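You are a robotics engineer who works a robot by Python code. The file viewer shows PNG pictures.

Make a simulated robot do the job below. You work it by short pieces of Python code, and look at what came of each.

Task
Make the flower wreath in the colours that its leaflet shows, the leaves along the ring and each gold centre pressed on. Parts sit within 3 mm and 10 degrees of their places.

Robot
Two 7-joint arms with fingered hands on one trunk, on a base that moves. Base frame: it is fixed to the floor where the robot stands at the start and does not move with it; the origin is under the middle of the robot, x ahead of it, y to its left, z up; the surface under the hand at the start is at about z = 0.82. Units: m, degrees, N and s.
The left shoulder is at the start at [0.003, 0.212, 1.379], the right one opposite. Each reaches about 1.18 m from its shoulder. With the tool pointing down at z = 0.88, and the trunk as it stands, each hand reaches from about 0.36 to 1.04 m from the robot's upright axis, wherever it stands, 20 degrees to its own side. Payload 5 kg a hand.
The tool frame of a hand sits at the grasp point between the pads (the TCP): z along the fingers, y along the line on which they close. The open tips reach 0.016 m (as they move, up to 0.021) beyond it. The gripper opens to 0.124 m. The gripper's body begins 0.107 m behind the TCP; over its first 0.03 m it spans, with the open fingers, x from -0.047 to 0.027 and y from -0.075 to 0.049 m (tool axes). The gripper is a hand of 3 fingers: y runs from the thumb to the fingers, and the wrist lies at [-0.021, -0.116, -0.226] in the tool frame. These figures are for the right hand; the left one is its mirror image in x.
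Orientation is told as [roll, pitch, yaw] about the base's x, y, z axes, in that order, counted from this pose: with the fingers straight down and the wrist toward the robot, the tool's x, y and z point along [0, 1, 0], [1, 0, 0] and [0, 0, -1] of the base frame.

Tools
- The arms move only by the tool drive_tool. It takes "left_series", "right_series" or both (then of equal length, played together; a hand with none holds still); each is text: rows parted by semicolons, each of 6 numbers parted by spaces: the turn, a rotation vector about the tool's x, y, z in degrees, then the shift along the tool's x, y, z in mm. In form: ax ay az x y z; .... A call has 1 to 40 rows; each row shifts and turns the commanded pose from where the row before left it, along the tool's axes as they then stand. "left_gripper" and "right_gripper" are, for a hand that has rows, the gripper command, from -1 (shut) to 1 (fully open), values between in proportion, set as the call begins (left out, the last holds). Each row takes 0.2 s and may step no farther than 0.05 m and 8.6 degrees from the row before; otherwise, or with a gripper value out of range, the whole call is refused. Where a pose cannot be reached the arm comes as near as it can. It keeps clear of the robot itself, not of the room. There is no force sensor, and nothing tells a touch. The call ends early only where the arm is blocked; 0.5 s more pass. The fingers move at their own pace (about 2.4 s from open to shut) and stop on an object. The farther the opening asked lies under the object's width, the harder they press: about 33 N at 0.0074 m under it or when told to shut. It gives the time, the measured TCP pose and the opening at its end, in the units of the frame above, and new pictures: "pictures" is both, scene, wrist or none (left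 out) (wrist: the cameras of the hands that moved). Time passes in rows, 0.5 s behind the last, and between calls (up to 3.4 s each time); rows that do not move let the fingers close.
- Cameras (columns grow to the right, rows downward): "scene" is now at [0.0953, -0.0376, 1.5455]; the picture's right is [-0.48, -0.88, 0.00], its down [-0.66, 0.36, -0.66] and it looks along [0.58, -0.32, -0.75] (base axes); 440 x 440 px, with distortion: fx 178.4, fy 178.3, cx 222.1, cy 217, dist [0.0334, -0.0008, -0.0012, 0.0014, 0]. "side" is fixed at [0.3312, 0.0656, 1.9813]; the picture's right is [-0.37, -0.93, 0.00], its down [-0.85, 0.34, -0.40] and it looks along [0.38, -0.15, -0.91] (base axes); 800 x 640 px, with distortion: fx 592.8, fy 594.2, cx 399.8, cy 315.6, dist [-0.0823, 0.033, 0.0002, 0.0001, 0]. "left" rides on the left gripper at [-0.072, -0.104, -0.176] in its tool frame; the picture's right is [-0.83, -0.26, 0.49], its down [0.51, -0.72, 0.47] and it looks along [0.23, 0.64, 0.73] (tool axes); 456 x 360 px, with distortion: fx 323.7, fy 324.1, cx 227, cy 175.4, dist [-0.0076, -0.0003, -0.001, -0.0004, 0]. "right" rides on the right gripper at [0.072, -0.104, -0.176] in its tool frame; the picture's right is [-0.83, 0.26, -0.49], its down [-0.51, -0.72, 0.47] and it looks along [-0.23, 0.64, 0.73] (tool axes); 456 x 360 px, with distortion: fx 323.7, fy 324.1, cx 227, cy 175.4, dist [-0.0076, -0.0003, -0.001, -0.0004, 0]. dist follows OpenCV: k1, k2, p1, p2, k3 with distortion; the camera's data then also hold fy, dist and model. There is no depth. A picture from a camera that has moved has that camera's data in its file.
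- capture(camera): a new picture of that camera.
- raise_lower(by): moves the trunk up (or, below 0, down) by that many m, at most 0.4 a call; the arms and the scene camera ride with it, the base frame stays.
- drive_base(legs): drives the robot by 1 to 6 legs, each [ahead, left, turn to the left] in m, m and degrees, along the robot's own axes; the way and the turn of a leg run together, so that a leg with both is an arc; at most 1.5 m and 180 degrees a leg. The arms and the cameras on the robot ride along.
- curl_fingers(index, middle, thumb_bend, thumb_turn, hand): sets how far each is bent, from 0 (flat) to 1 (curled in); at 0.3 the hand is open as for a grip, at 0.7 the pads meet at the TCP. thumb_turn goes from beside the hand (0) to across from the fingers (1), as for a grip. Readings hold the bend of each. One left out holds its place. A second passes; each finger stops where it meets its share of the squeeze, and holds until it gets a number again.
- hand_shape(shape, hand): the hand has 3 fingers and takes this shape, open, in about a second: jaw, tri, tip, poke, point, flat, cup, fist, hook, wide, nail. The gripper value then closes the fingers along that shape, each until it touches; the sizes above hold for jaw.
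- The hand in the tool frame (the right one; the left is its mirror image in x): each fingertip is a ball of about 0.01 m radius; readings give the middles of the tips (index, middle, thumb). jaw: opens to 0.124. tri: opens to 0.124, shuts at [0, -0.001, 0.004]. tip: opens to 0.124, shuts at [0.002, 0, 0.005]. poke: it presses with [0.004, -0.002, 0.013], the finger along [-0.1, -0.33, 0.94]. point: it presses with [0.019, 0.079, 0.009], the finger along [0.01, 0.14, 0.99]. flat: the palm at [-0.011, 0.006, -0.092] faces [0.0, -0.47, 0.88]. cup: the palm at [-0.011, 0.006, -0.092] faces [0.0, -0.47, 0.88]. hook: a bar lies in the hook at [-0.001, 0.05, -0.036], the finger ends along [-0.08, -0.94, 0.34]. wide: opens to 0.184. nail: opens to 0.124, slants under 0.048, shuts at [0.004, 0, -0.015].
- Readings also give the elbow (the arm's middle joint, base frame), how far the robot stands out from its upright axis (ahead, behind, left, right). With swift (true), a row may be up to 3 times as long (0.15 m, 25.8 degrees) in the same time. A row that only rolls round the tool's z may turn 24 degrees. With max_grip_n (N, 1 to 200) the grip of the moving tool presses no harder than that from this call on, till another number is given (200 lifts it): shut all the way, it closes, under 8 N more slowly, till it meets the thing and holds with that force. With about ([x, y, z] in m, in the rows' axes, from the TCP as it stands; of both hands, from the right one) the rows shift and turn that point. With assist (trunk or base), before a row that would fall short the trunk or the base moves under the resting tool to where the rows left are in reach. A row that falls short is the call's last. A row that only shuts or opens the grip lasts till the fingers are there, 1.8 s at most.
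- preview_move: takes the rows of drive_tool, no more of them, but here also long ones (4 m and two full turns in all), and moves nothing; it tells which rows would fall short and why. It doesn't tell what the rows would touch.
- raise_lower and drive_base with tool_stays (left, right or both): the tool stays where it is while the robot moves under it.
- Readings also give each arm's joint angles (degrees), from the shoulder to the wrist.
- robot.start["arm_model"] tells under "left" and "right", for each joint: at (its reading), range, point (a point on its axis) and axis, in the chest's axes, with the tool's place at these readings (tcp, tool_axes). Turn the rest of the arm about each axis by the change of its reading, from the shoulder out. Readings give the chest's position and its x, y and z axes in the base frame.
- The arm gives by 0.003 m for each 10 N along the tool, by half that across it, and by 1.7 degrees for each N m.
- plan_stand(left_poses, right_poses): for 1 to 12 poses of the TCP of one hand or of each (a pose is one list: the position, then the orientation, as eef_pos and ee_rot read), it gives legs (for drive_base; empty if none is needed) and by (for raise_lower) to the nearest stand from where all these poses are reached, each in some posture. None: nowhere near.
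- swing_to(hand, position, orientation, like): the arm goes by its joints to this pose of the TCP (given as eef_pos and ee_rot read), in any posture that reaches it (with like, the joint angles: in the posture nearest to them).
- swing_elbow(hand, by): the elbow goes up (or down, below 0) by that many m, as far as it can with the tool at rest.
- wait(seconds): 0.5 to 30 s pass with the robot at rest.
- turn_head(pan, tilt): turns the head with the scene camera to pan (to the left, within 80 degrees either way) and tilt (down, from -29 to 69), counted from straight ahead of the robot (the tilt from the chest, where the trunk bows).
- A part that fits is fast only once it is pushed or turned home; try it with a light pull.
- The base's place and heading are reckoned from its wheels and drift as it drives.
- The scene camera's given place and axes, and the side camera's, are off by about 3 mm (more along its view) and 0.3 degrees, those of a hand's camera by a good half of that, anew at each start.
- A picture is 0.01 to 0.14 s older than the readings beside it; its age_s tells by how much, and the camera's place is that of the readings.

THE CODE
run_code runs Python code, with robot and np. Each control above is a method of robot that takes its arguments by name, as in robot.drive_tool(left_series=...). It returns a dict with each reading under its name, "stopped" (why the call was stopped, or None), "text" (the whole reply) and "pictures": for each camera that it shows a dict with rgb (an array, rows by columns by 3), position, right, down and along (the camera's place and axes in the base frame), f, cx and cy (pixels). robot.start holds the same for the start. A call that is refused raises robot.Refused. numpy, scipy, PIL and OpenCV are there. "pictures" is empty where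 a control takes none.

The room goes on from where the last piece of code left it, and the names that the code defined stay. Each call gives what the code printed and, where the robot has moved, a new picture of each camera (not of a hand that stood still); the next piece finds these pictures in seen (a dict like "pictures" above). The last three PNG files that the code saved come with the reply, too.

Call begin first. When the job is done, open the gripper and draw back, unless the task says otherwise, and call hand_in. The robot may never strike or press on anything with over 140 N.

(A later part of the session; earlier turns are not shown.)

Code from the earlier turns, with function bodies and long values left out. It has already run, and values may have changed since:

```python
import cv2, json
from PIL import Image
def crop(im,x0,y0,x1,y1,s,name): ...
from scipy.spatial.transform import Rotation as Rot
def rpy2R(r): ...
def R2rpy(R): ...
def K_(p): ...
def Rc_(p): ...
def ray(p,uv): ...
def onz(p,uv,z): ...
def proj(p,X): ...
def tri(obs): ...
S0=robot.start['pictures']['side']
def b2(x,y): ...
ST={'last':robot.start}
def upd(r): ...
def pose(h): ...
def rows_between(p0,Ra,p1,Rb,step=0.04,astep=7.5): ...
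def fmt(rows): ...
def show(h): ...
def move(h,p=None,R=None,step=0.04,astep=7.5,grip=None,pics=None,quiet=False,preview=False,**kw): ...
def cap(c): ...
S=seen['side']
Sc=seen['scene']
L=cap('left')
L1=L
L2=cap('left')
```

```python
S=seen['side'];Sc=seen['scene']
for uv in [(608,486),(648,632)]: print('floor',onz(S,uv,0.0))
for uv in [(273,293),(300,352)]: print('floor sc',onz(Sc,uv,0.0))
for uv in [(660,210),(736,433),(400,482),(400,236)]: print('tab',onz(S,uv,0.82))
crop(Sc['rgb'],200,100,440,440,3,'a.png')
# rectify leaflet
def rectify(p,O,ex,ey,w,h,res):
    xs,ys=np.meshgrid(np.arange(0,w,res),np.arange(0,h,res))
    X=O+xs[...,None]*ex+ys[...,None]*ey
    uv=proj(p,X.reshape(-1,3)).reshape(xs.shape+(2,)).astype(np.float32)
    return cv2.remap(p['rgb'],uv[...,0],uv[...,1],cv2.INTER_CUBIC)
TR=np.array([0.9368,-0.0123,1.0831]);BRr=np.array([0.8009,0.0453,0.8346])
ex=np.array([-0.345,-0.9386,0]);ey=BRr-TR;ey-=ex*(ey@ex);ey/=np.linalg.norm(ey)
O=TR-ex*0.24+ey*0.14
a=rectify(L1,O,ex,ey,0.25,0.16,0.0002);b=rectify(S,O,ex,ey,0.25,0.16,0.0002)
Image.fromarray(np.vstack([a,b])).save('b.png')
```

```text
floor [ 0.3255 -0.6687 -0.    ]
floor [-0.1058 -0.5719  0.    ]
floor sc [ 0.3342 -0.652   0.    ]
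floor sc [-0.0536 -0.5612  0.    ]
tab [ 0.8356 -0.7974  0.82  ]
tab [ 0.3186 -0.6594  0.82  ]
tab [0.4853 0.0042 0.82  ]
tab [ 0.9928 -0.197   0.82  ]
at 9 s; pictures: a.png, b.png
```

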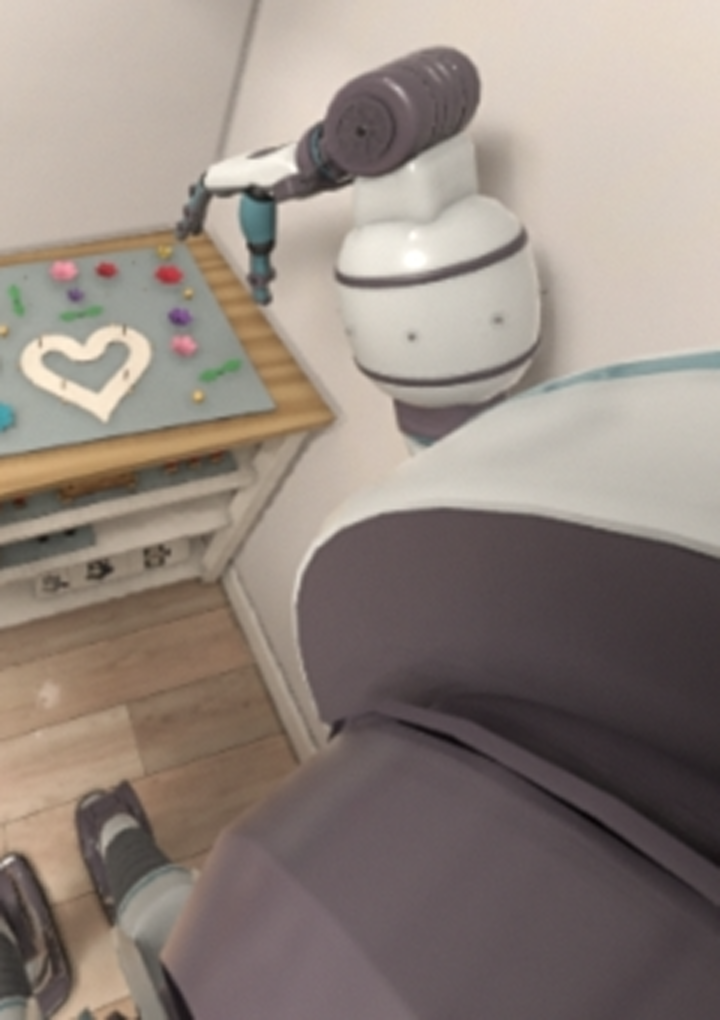

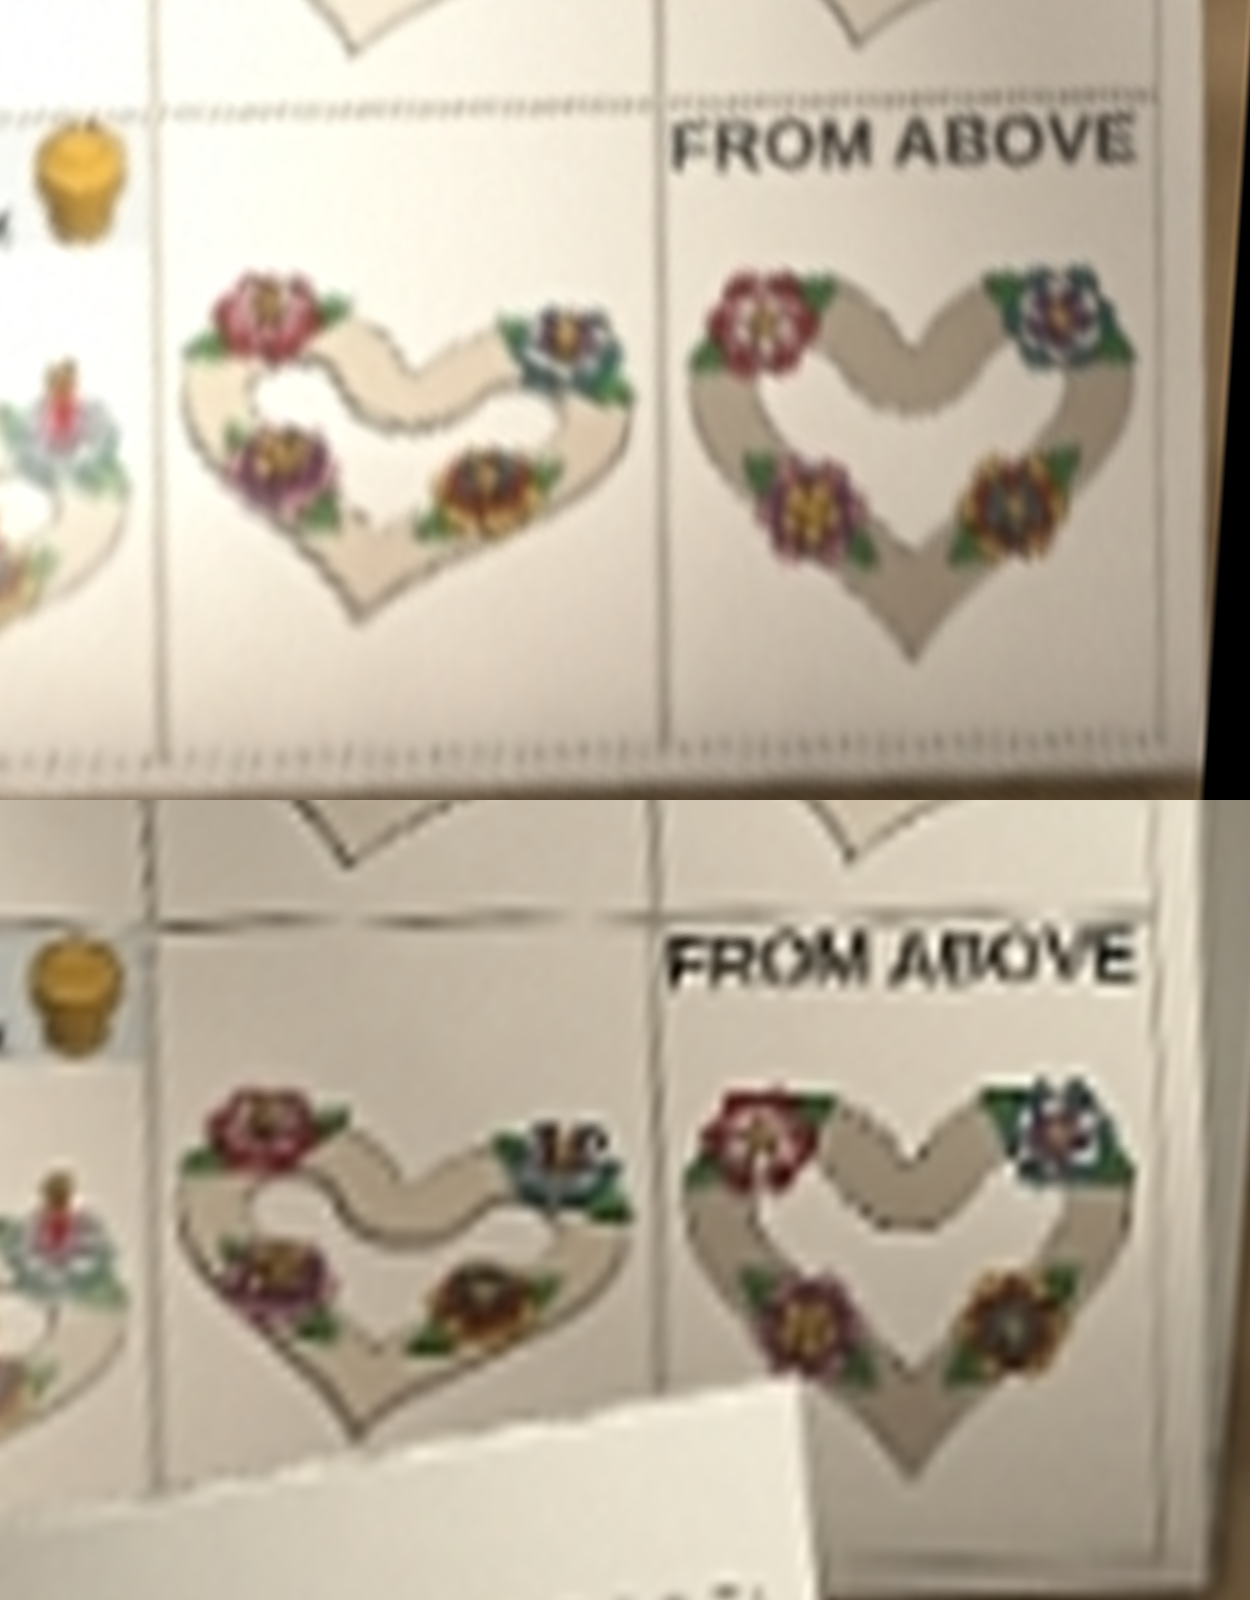

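```python
r=move('left',[0.86,0.40,1.22],rpy2R([0,0,0]))
r=move('left',[0.55,0.30,1.22],rpy2R([0,0,0]))
r=move('left',[0.48,0.25,1.15],rpy2R([0,0,0]))
r=upd(robot.drive_base(legs=[[0.0,0.12,0]]))
print(r['text'])
```

```text
left pos [0.8627, 0.3998, 1.2221] rot [0.4, 0.1, -0.1] open 0.1238 q [71.9, 39.9, -34.5, 74.5, 47.2, -83.7, 14.1] t 10.1
left pos [0.5496, 0.3021, 1.2215] rot [0.1, -0.1, -0.1] open 0.1239 q [49.1, 59.6, -22.8, 130.7, 56.7, -98.1, 45.8] t 12.9
left pos [0.4792, 0.2493, 1.1493] rot [-0.3, -0.2, 0.0] open 0.1239 q [39.4, 60.8, -25.9, 142.4, 49.2, -96.3, 56.0] t 14.7
clock: 16.9
left_eef_pos: [0.4793, 0.3701, 1.148]
left_ee_rot: [-0.3, -0.2, 0.0]
left_opening: 0.1239
left_shape: jaw
left_bend: [0.3, 0.3, 0.3, 0.97]
left_fingertips: [[-0.0089, 0.071, 0.0039], [0.0155, 0.0722, 0.0047], [0.0007, -0.0721, 0.0019]]
left_joint angles: [39.5, 60.8, -25.8, 142.4, 49.3, -96.3, 56.0]
left_elbow: [0.1641, 0.7429, 1.1907]
right_eef_pos: [0.4635, -0.3438, 1.113]
right_ee_rot: [0.1, 0.0, -0.1]
right_opening: 0.1237
right_shape: jaw
right_bend: [0.3, 0.3, 0.3, 0.97]
right_fingertips: [[0.0092, 0.0711, 0.0041], [-0.0163, 0.0719, 0.0054], [-0.0006, -0.0718, 0.0016]]
right_joint angles: [11.3, 34.6, 28.5, 131.7, 44.8, -106.4, 5.0]
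right_elbow: [0.0679, -0.3787, 0.9986]
trunk travel left (down, up): [-0.564, -0.001]
robot x, y, heading: [0.0005, 0.1202, 0.0]
stands out: [0.575, 0.26, 0.714, 0.586]
chest position: [-0.0178, 0.1207, 1.3816]
chest axes: [[0.9934, 0.0, -0.1143], [-0.0001, 1.0, -0.0008], [0.1143, 0.0008, 0.9934]]
head pan, tilt: [-28.8, 49.0]
at 17 s; pictures: scene, right, left, side
```

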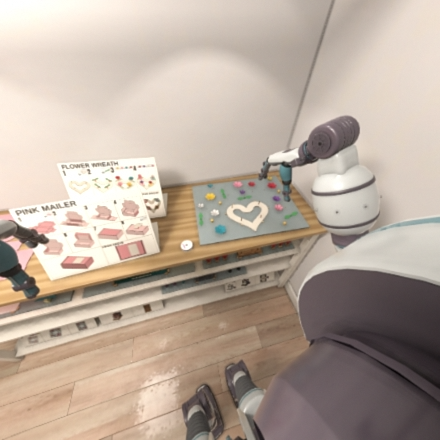

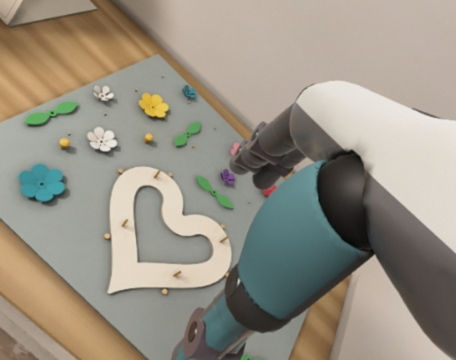

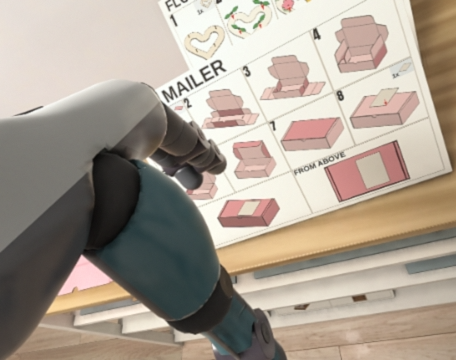

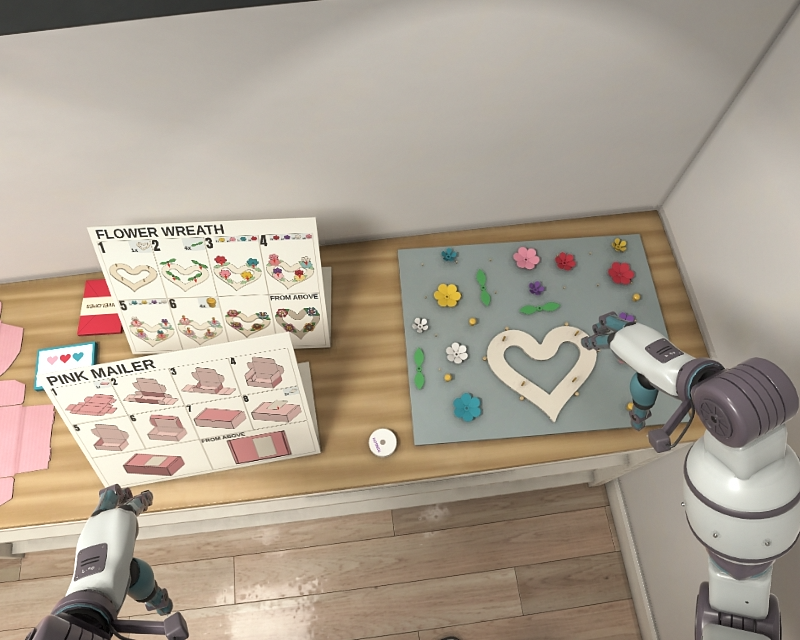

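```python
r=move('right',[0.52,-0.13,1.11],rpy2R([0,0,0]));print(r['right_elbow'])
r=move('left',[0.48,0.37,1.21],rpy2R([0,0,0]))
r=upd(robot.drive_base(legs=[[0.0,0.0,-26],[0.125,0.03,0]]))
print(r['text'])
```

```text
right pos [0.5217, -0.1312, 1.1082] rot [0.1, 0.0, -0.1] open 0.1237 q [28.6, 41.7, -13.1, 136.4, 35.8, -104.3, 38.1] t 19.3
[0.1699, -0.4045, 1.0564]
left pos [0.4786, 0.3683, 1.2106] rot [-0.3, -0.2, 0.0] open 0.1239 q [49.3, 60.0, -25.5, 142.0, 57.2, -102.3, 56.8] t 20.8
clock: 24.1
left_eef_pos: [0.6646, 0.1123, 1.211]
left_ee_rot: [0.0, 0.0, -25.4]
left_opening: 0.1239
left_shape: jaw
left_bend: [0.3, 0.3, 0.3, 0.97]
left_fingertips: [[-0.0089, 0.071, 0.0039], [0.0155, 0.0722, 0.0047], [0.0007, -0.0721, 0.0019]]
left_joint angles: [49.5, 59.9, -25.8, 142.0, 57.1, -102.6, 56.8]
left_elbow: [0.5715, 0.5648, 1.2151]
right_eef_pos: [0.489, -0.3581, 1.1094]
right_ee_rot: [0.0, 0.0, -25.4]
right_opening: 0.1238
right_shape: jaw
right_bend: [0.3, 0.3, 0.3, 0.97]
right_fingertips: [[0.0092, 0.0711, 0.0041], [-0.0163, 0.0719, 0.0054], [-0.0006, -0.0718, 0.0016]]
right_joint angles: [28.6, 41.7, -13.0, 136.4, 35.9, -104.4, 38.1]
right_elbow: [0.056, -0.4528, 1.0559]
trunk travel left (down, up): [-0.564, 0.0]
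robot x, y, heading: [0.1259, 0.0946, -25.1]
stands out: [0.617, 0.26, 0.709, 0.617]
chest position: [0.1102, 0.1007, 1.3816]
chest axes: [[0.8972, -0.4262, -0.1155], [0.4291, 0.9033, 0.0002], [0.1043, -0.0497, 0.9933]]
head pan, tilt: [-28.8, 49.0]
at 24 s; pictures: scene, right, left, side
```

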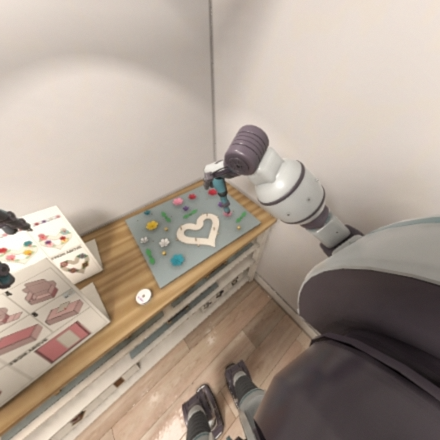

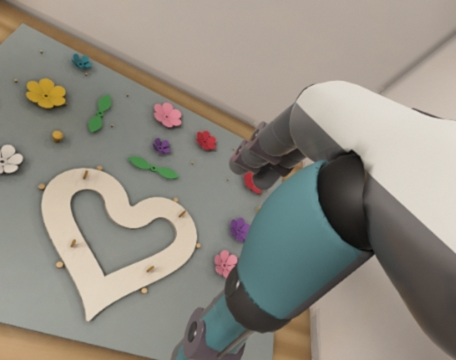

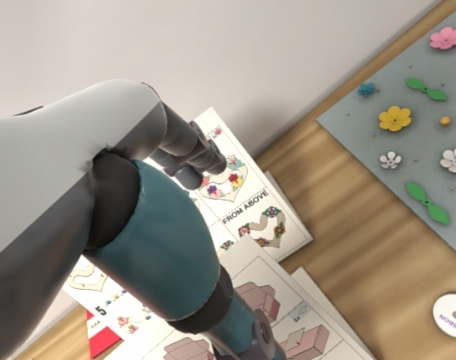

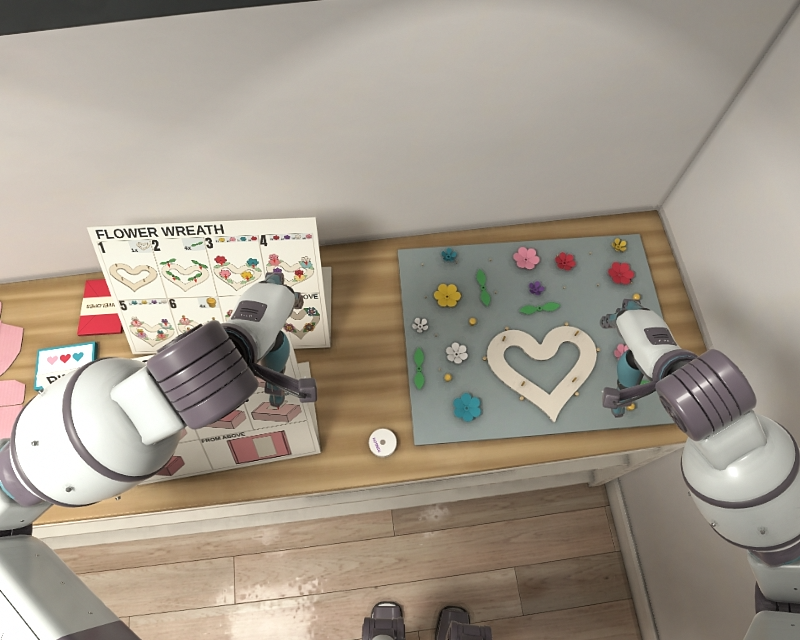

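```python
AM=robot.start['arm_model']
U=np.array([0.969,-0.247,0]);V=np.array([0.247,0.969,0])
def fk(h,q,r=None):
    r=r or ST['last'];m=AM[h]
    C=np.array(r['chest axes']).T; c=np.array(r['chest position'])
    Rm=np.eye(3);t=np.zeros(3);pts=[];axs=[]
    for i in range(7):
        a=np.array(m['axis'][i]);a=a/np.linalg.norm(a);p=np.array(m['point'][i])
        pts.append(Rm@p+t);axs.append(Rm@a)
        Ri=Rot.from_rotvec(a*np.radians(q[i]-m['at'][i])).as_matrix()
        t=Rm@(p-Ri@p)+t;Rm=Rm@Ri
    tcp=Rm@np.array(m['tcp'])+t; Rt=Rm@np.array(m['tool_axes']).T
    return (np.array(pts)@C.T+c),C@tcp+c,C@Rt,np.array(axs)@C.T
for h in ['left','right']:
    P,t,R,_=fk(h,ST['last'][h+'_joint angles']);print(P[3],t,R2rpy(R))
def clear():
    r=ST['last']
    e=np.array(r['right_elbow']);P=fk('right',r['right_joint angles'])[0]
    return 'elbow v %.3f z %.3f, wrist v %.3f'%(e@V,e[2],P[5]@V)
r=upd(robot.hand_shape(shape='nail',hand='right'))
print(r['right_opening'],r['right_bend'],r['right_fingertips'])
NAIL={}
for g in [0.5,0.2,0,-0.2,-0.4,-0.6,-0.8,-1]:
    r=upd(robot.drive_tool(right_series='0 0 0 0 0 0',right_gripper=g,max_grip_n=5,pictures='wrist'))
    NAIL[g]=(r['right_opening'],r['right_fingertips'],r['pictures']['right'])
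    print(g,r['right_opening'],r['right_bend'],r['right_fingertips'],r['clock'],r['right_eef_pos'])
Image.fromarray(np.vstack([np.hstack([NAIL[g][2]['rgb'] for g in row]) for row in [[0.2,0,-0.2],[-0.4,-0.8,-1]]])).save('a.png')
```

```text
[0.5703 0.5661 1.2156] [0.6646 0.1127 1.211 ] [ -0.0467  -0.0445 -25.4077]
[ 0.0551 -0.4532  1.056 ] [ 0.4889 -0.3568  1.1094] [  0.0166   0.032  -25.4155]
0.1162 [0.31, 0.92, 0.3, 0.97] [[-0.0002, 0.0712, 0.0035], [-0.0133, -0.003, -0.055], [-0.0006, -0.0718, 0.0016]]
0.5 0.09 [0.4, 0.93, 0.41, 0.98] [[0.0006, 0.0557, 0.0044], [-0.0126, -0.0039, -0.0578], [0.0001, -0.0561, 0.0039]] 26.8 [0.4893, -0.3582, 1.1125]
0.2 0.0718 [0.46, 0.93, 0.46, 1.0] [[0.0, 0.0468, 0.0049], [-0.0131, -0.004, -0.0562], [-0.0007, -0.0479, 0.0033]] 28.2 [0.4892, -0.3581, 1.1121]
0 0.0643 [0.53, 0.93, 0.49, 1.0] [[-0.0003, 0.0398, -0.0011], [-0.013, -0.0054, -0.0568], [0.001, -0.0402, -0.003]] 29.5 [0.4892, -0.3581, 1.1121]
-0.2 0.0516 [0.63, 0.93, 0.43, 1.0] [[0.0023, 0.0329, -0.0131], [-0.0129, -0.0041, -0.058], [0.0032, -0.0359, -0.0137]] 30.6 [0.4892, -0.3581, 1.1121]
-0.4 0.0384 [0.7, 0.93, 0.5, 1.0] [[0.0038, 0.029, -0.0148], [-0.0124, -0.0038, -0.0568], [0.0034, -0.0309, -0.0167]] 31.7 [0.4892, -0.3581, 1.1121]
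-0.6 0.0256 [0.72, 0.93, 0.5, 1.0] [[0.0052, 0.0217, -0.0152], [-0.0127, -0.0048, -0.0575], [0.0031, -0.0237, -0.0169]] 33.0 [0.4892, -0.3581, 1.1121]
-0.8 0.014 [0.74, 0.93, 0.5, 1.0] [[0.0044, 0.015, -0.015], [-0.0127, -0.0048, -0.0575], [0.0031, -0.0187, -0.0167]] 34.3 [0.4892, -0.3581, 1.1121]
-1 0.0002 [0.75, 0.93, 0.54, 1.0] [[0.0065, 0.007, -0.0143], [-0.0127, -0.0048, -0.0575], [0.0033, -0.0101, -0.0154]] 35.4 [0.4892, -0.3581, 1.1121]
at 35 s; pictures: scene, right, side, a.png
```

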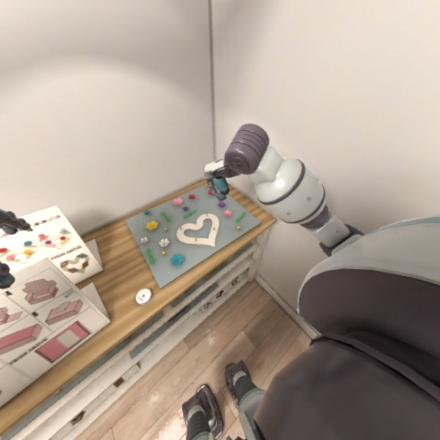

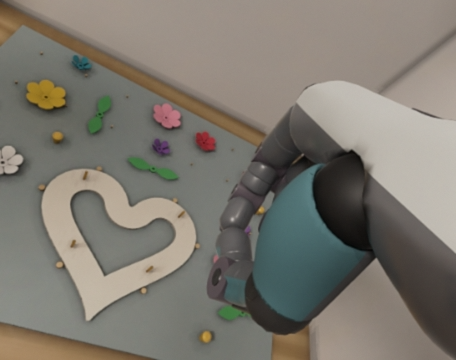

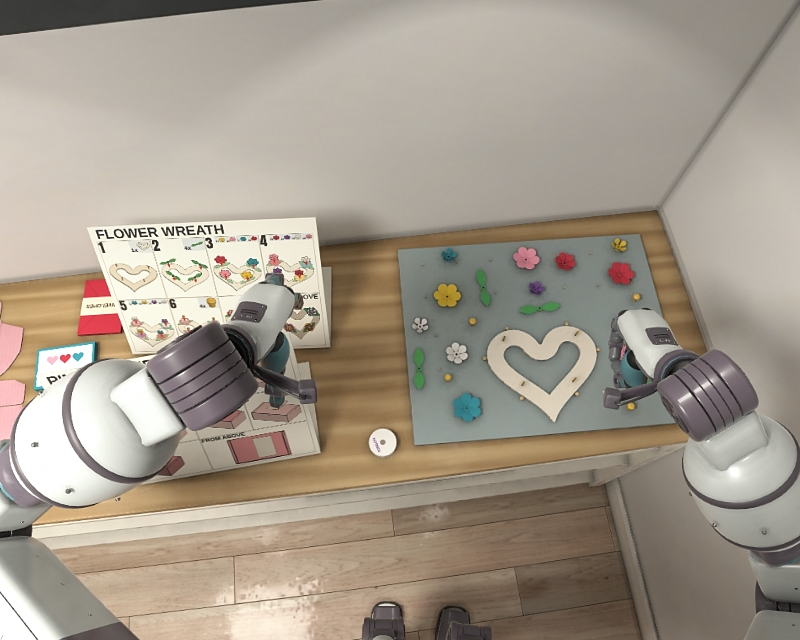

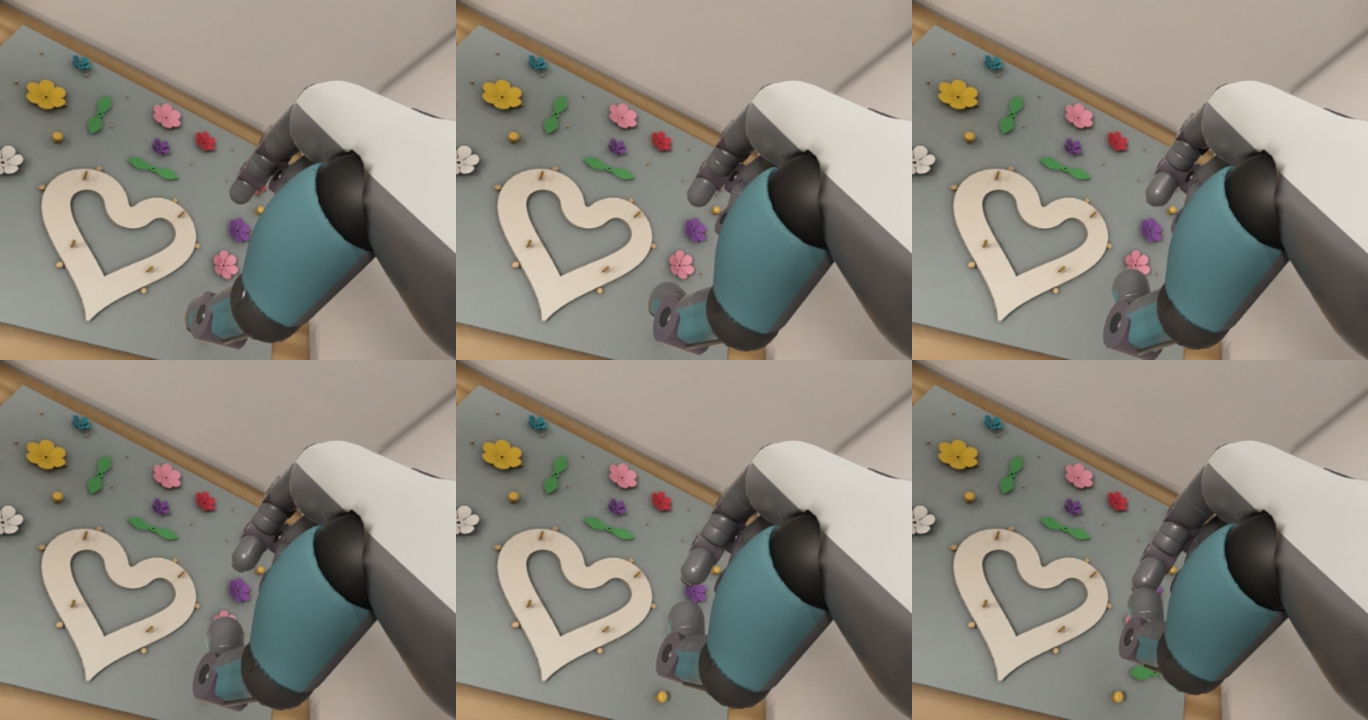

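```python
VIEWS=[]
def look(h,p,yaw=None,R=None,grip=None,keep=True):
    R=rpy2R([0,0,yaw]) if R is None else R
    r=move(h,p,R,grip=grip)
    r=upd(robot.wait(seconds=0.5))
    c=cap(h); c['tcp']=np.array(r[h+'_eef_pos']);c['Rt']=rpy2R(r[h+'_ee_rot']);c['hand']=h
    if keep: VIEWS.append(c)
    print('  settled',r[h+'_eef_pos'],r[h+'_ee_rot'],clear())
    return c
def sv(im,name,s=3):
    Image.fromarray(cv2.resize(im,None,fx=s,fy=s,interpolation=cv2.INTER_CUBIC)).save(name)
c=look('right',[0.56,-0.33,1.0],-25,grip=-0.2)
c=look('right',[0.60,-0.30,0.90],-25)
sv(c['rgb'],'a.png')
c=look('right',[0.66,-0.24,0.885],-25)
sv(c['rgb'],'b.png')
```

```text
right pos [0.5602, -0.3277, 0.9984] rot [0.1, -0.2, -25.0] open 0.0496 q [26.0, 35.4, -24.0, 126.5, 22.7, -93.0, 37.4] t 36.9
  settled [0.5604, -0.3279, 0.9986] [0.1, -0.3, -25.0] elbow v -0.378 z 1.015, wrist v -0.179
right pos [0.5972, -0.3014, 0.9025] rot [0.0, 0.2, -24.9] open 0.0496 q [23.2, 30.4, -30.0, 117.5, 14.1, -83.9, 37.8] t 38.5
  settled [0.5976, -0.3009, 0.9009] [-0.1, 0.3, -24.9] elbow v -0.336 z 0.985, wrist v -0.142
right pos [0.6599, -0.2391, 0.8843] rot [0.1, -0.2, -24.9] open 0.0496 q [28.0, 21.9, -36.1, 110.2, 7.7, -84.3, 39.8] t 40.1
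  settled [0.6608, -0.2382, 0.8853] [0.1, -0.3, -24.9] elbow v -0.278 z 0.969, wrist v -0.066
at 41 s; pictures: scene, right, side, a.png, b.png
```

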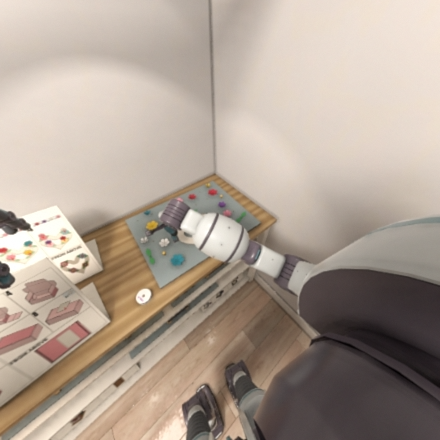

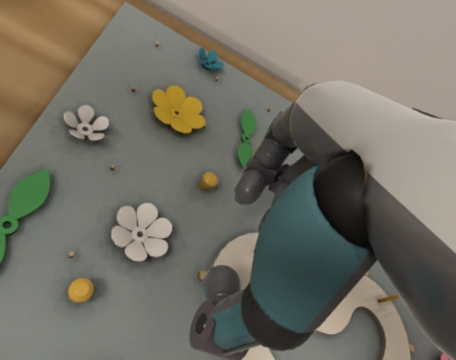

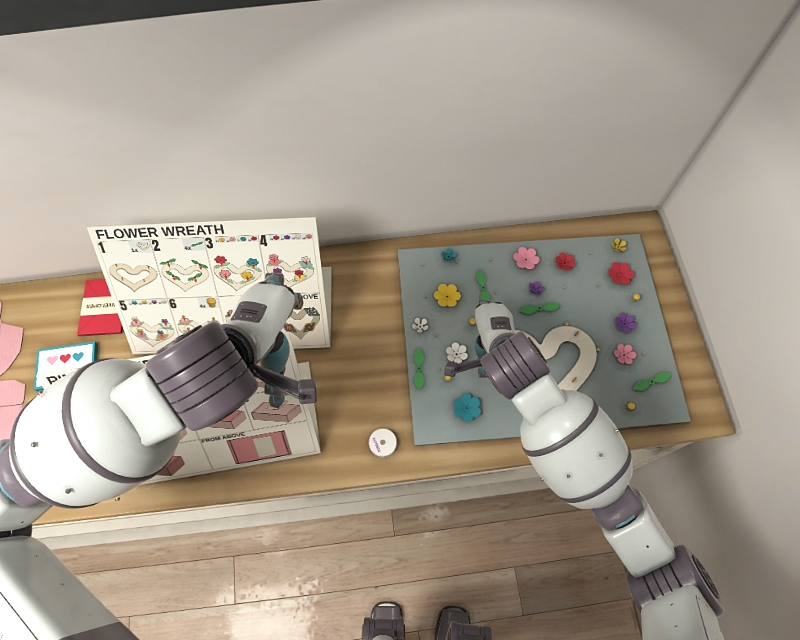

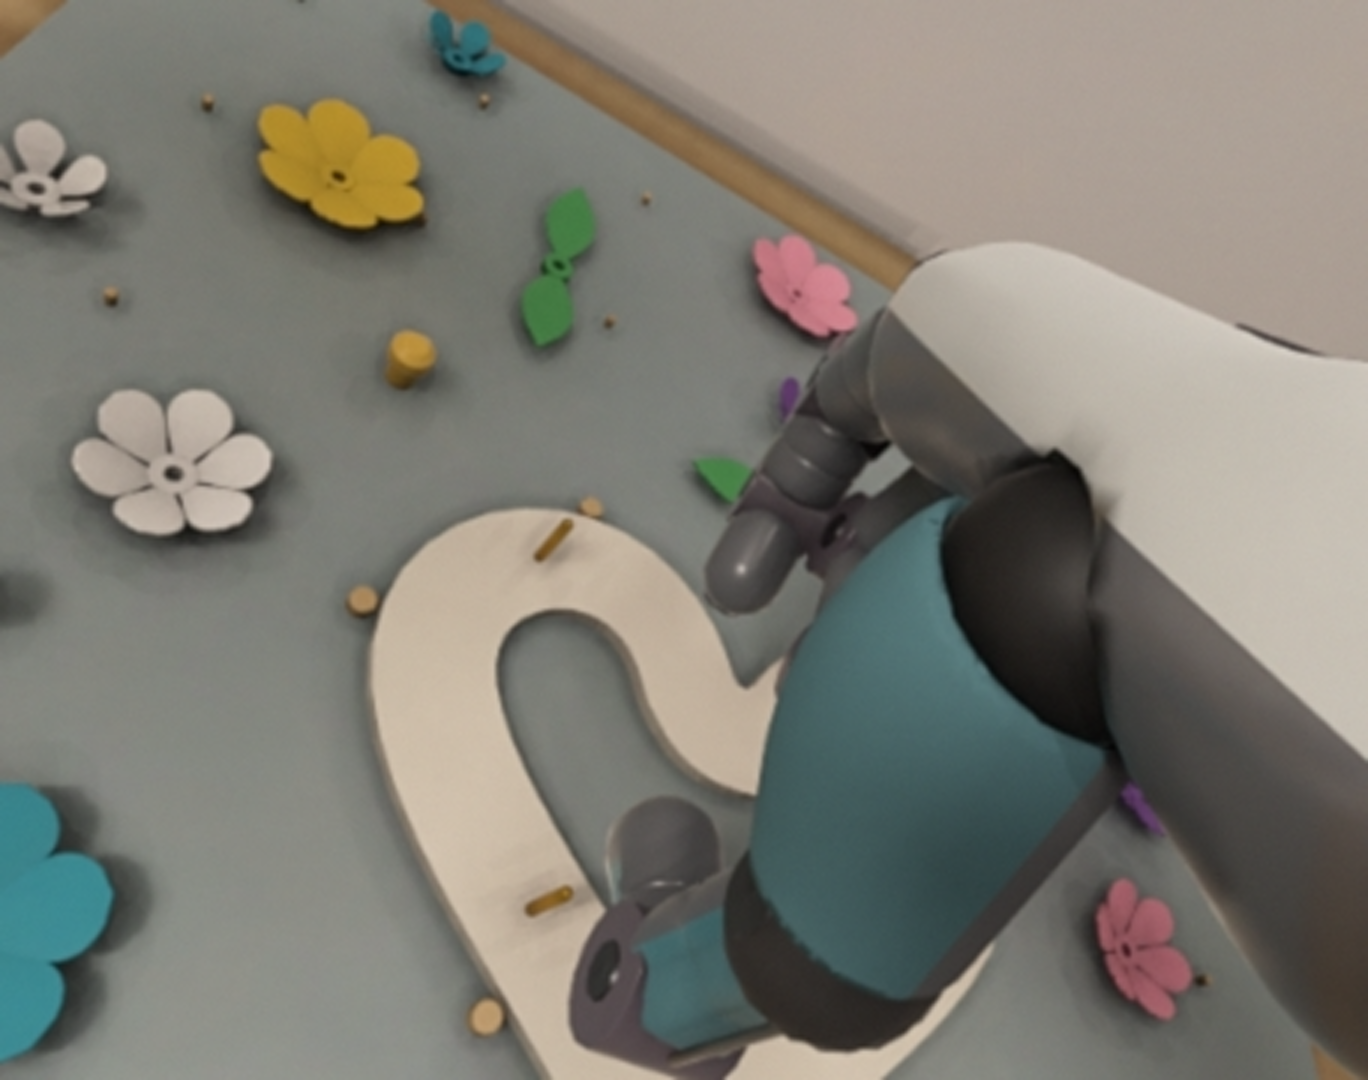

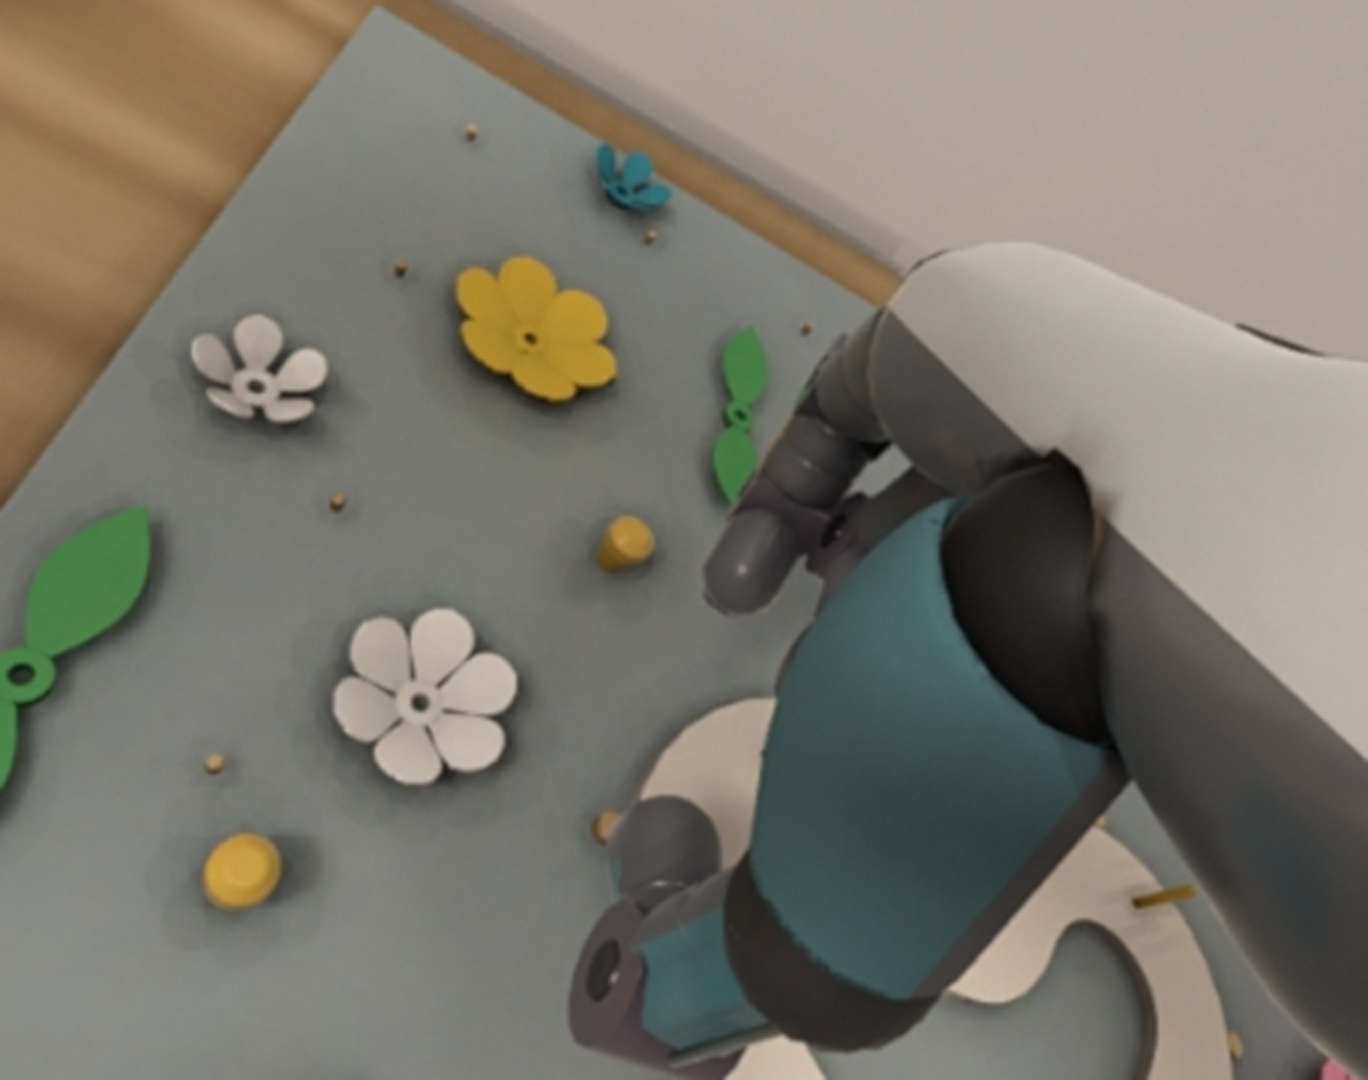

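```python
c=look('right',[0.60,-0.36,0.90],-25)
c=look('right',[0.56,-0.42,0.89],-25)
c=look('right',[0.60,-0.47,0.89],-10)
c=look('right',[0.66,-0.42,0.92],15)
c=look('right',[0.58,-0.40,0.97],0)
c=look('right',[0.55,-0.40,0.94],-50)
c=look('right',[0.58,-0.36,0.89],-70)
c=look('right',[0.64,-0.46,0.92],-60)
c=look('right',[0.70,-0.42,0.90],-30)
def sheet(vs,name,n=3):
    ims=[v['rgb'] for v in vs]
    while len(ims)%n: ims.append(ims[0]*0)
    Image.fromarray(np.vstack([np.hstack(ims[i:i+n]) for i in range(0,len(ims),n)])).save(name)
sheet(VIEWS[3:],'a.png')
for v in VIEWS: print((v['position']-v['tcp'])@v['Rt'], Rot.from_matrix(v['Rt'].T@Rc_(v)).as_rotvec(degrees=True))
```

```text
right pos [0.5989, -0.3617, 0.899] rot [-0.1, 0.4, -25.2] open 0.0496 q [24.0, 33.8, -26.5, 113.6, 19.1, -80.1, 34.7] t 42.0
  settled [0.5987, -0.3619, 0.899] [-0.1, 0.4, -25.3] elbow v -0.366 z 0.999, wrist v -0.202
right pos [0.561, -0.4216, 0.8922] rot [0.1, -0.2, -24.8] open 0.0496 q [19.6, 40.5, -22.0, 113.2, 24.7, -73.5, 32.0] t 43.4
  settled [0.5607, -0.4217, 0.8917] [0.0, -0.1, -24.8] elbow v -0.407 z 1.026, wrist v -0.270
right pos [0.6012, -0.4673, 0.8874] rot [-0.1, -0.3, -10.2] open 0.0496 q [26.9, 42.7, -24.6, 101.6, 40.0, -64.4, 12.2] t 45.4
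  settled [0.6013, -0.4674, 0.8872] [-0.1, -0.3, -10.2] elbow v -0.426 z 1.050, wrist v -0.335
right pos [0.6592, -0.4222, 0.9202] rot [0.1, 0.4, 15.1] open 0.0496 q [38.7, 39.7, -31.5, 94.1, 57.8, -67.0, -14.0] t 47.2
  settled [0.6594, -0.422, 0.9222] [0.3, 0.1, 15.1] elbow v -0.417 z 1.075, wrist v -0.323
right pos [0.5798, -0.402, 0.9697] rot [-0.1, -0.1, 0.0] open 0.0496 q [29.6, 46.6, -25.9, 113.3, 47.2, -71.4, 10.9] t 48.7
  settled [0.5797, -0.402, 0.9697] [-0.1, 0.0, 0.0] elbow v -0.452 z 1.080, wrist v -0.294
right pos [0.5505, -0.3959, 0.9406] rot [0.1, 0.2, -50.0] open 0.0496 q [23.2, 35.4, -24.6, 119.9, 10.3, -95.5, 55.5] t 51.7
  settled [0.5507, -0.3957, 0.9404] [0.0, 0.0, -50.2] elbow v -0.375 z 1.008, wrist v -0.198
right pos [0.5815, -0.3614, 0.8897] rot [0.0, 0.1, -69.8] open 0.0496 q [24.7, 24.7, -29.8, 112.1, -5.1, -104.3, 70.5] t 53.4
  settled [0.5815, -0.3612, 0.8896] [0.0, 0.1, -69.7] elbow v -0.302 z 0.969, wrist v -0.124
right pos [0.6386, -0.4584, 0.9204] rot [-0.3, 0.1, -60.0] open 0.0496 q [32.9, 28.5, -26.1, 102.2, 5.2, -93.9, 57.8] t 54.9
  settled [0.6386, -0.4583, 0.9206] [-0.1, -0.2, -60.1] elbow v -0.340 z 1.012, wrist v -0.217
right pos [0.699, -0.422, 0.8998] rot [-0.1, -0.2, -30.0] open 0.0496 q [36.7, 30.2, -31.4, 96.3, 19.6, -75.9, 35.6] t 56.8
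  settled [0.6989, -0.422, 0.9] [0.2, -0.2, -30.1] elbow v -0.354 z 1.027, wrist v -0.226
[ 0.0717 -0.1049 -0.1763] [-31.6574  48.826  144.19  ]
[ 0.073  -0.1055 -0.1763] [-31.8066  48.8877 144.2505]
[ 0.0724 -0.1033 -0.1763] [-31.8156  48.654  144.1707]
[ 0.0733 -0.1039 -0.1759] [-31.7802  48.7082 144.1966]
[ 0.0721 -0.1037 -0.1753] [-32.0538  49.0326 144.2134]
[ 0.0716 -0.1048 -0.1766] [-31.7583  48.8994 144.2051]
[ 0.0731 -0.1037 -0.1756] [-31.8497  48.776  144.2299]
[ 0.0738 -0.1043 -0.174 ] [-31.8602  48.8787 144.2042]
[ 0.0711 -0.1035 -0.1762] [-31.8113  48.5177 144.1916]
[ 0.0726 -0.1055 -0.1748] [-31.7299  48.9928 144.0889]
[ 0.0726 -0.105  -0.1759] [-31.7995  48.8392 144.1038]
[ 0.0716 -0.1033 -0.1762] [-31.8105  48.8253 144.0425]
at 57 s; pictures: scene, right, side, a.png
```

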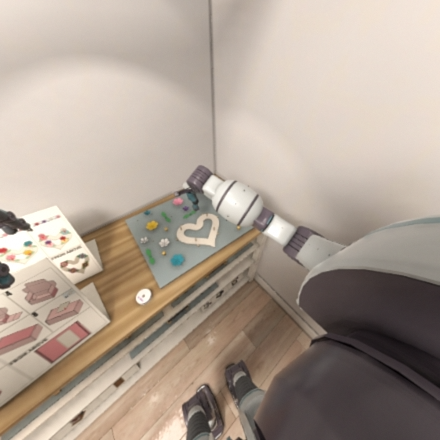

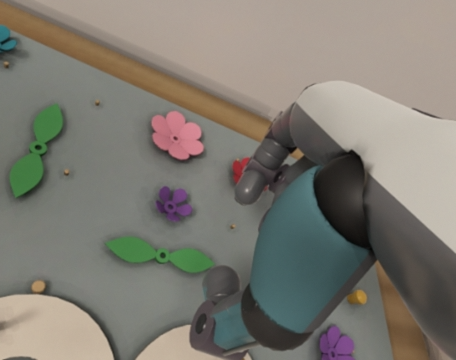

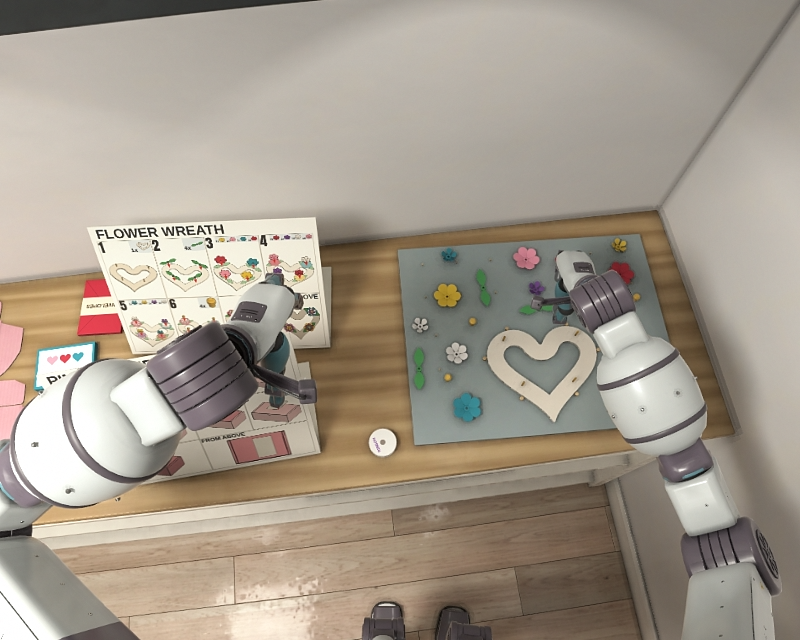

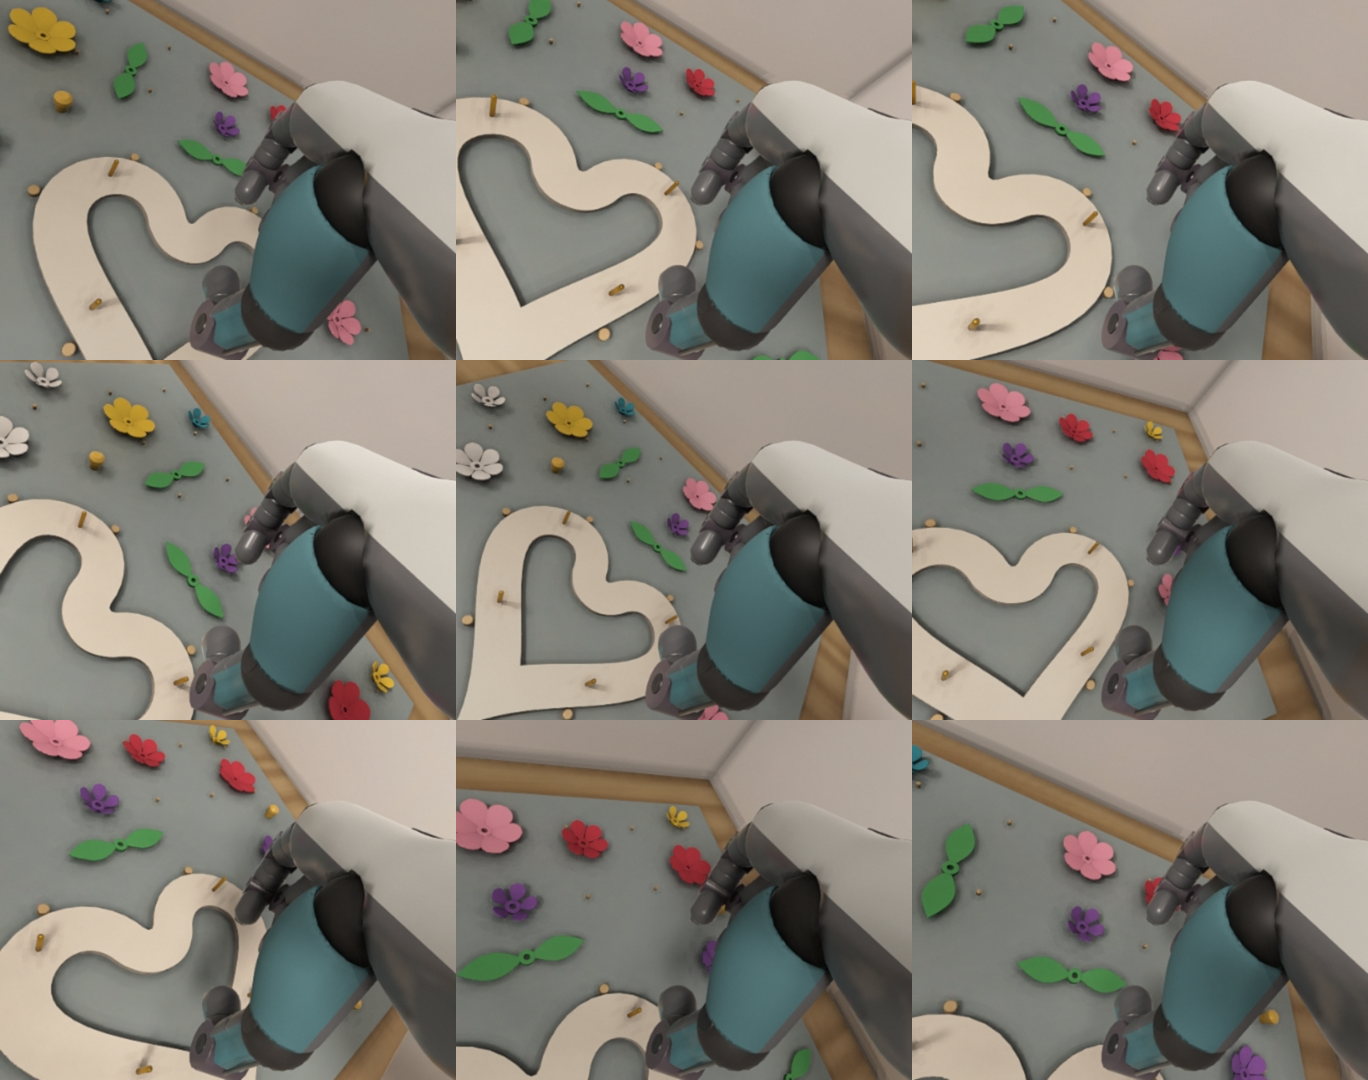

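```python
def ortho(p,cx,cy,z,half,res,hy=None):
    # picture up = +x, picture right = -y
    hy=hy or half
    return rectify(p,np.array([cx+half,cy+hy,z]),np.array([0,-1.,0]),np.array([-1.,0,0]),2*hy,2*half,res)
ims=[ortho(v,0.595,-0.355,0.835,0.14,0.0006) for v in [VIEWS[0],VIEWS[3],VIEWS[4],VIEWS[7],VIEWS[8],seen['side'] if False else S0]]
Image.fromarray(np.vstack([np.hstack(ims[:3]),np.hstack(ims[3:])])).save('a.png')
crop(VIEWS[4]['rgb'],100,130,260,350,6,'b.png')
r=robot.capture(camera='right');print(r.keys());print(r['text'])
```

```text
dict_keys(['stopped', 'text', 'taken', 'pictures'])
taken
at 57 s; pictures: a.png, b.png
```

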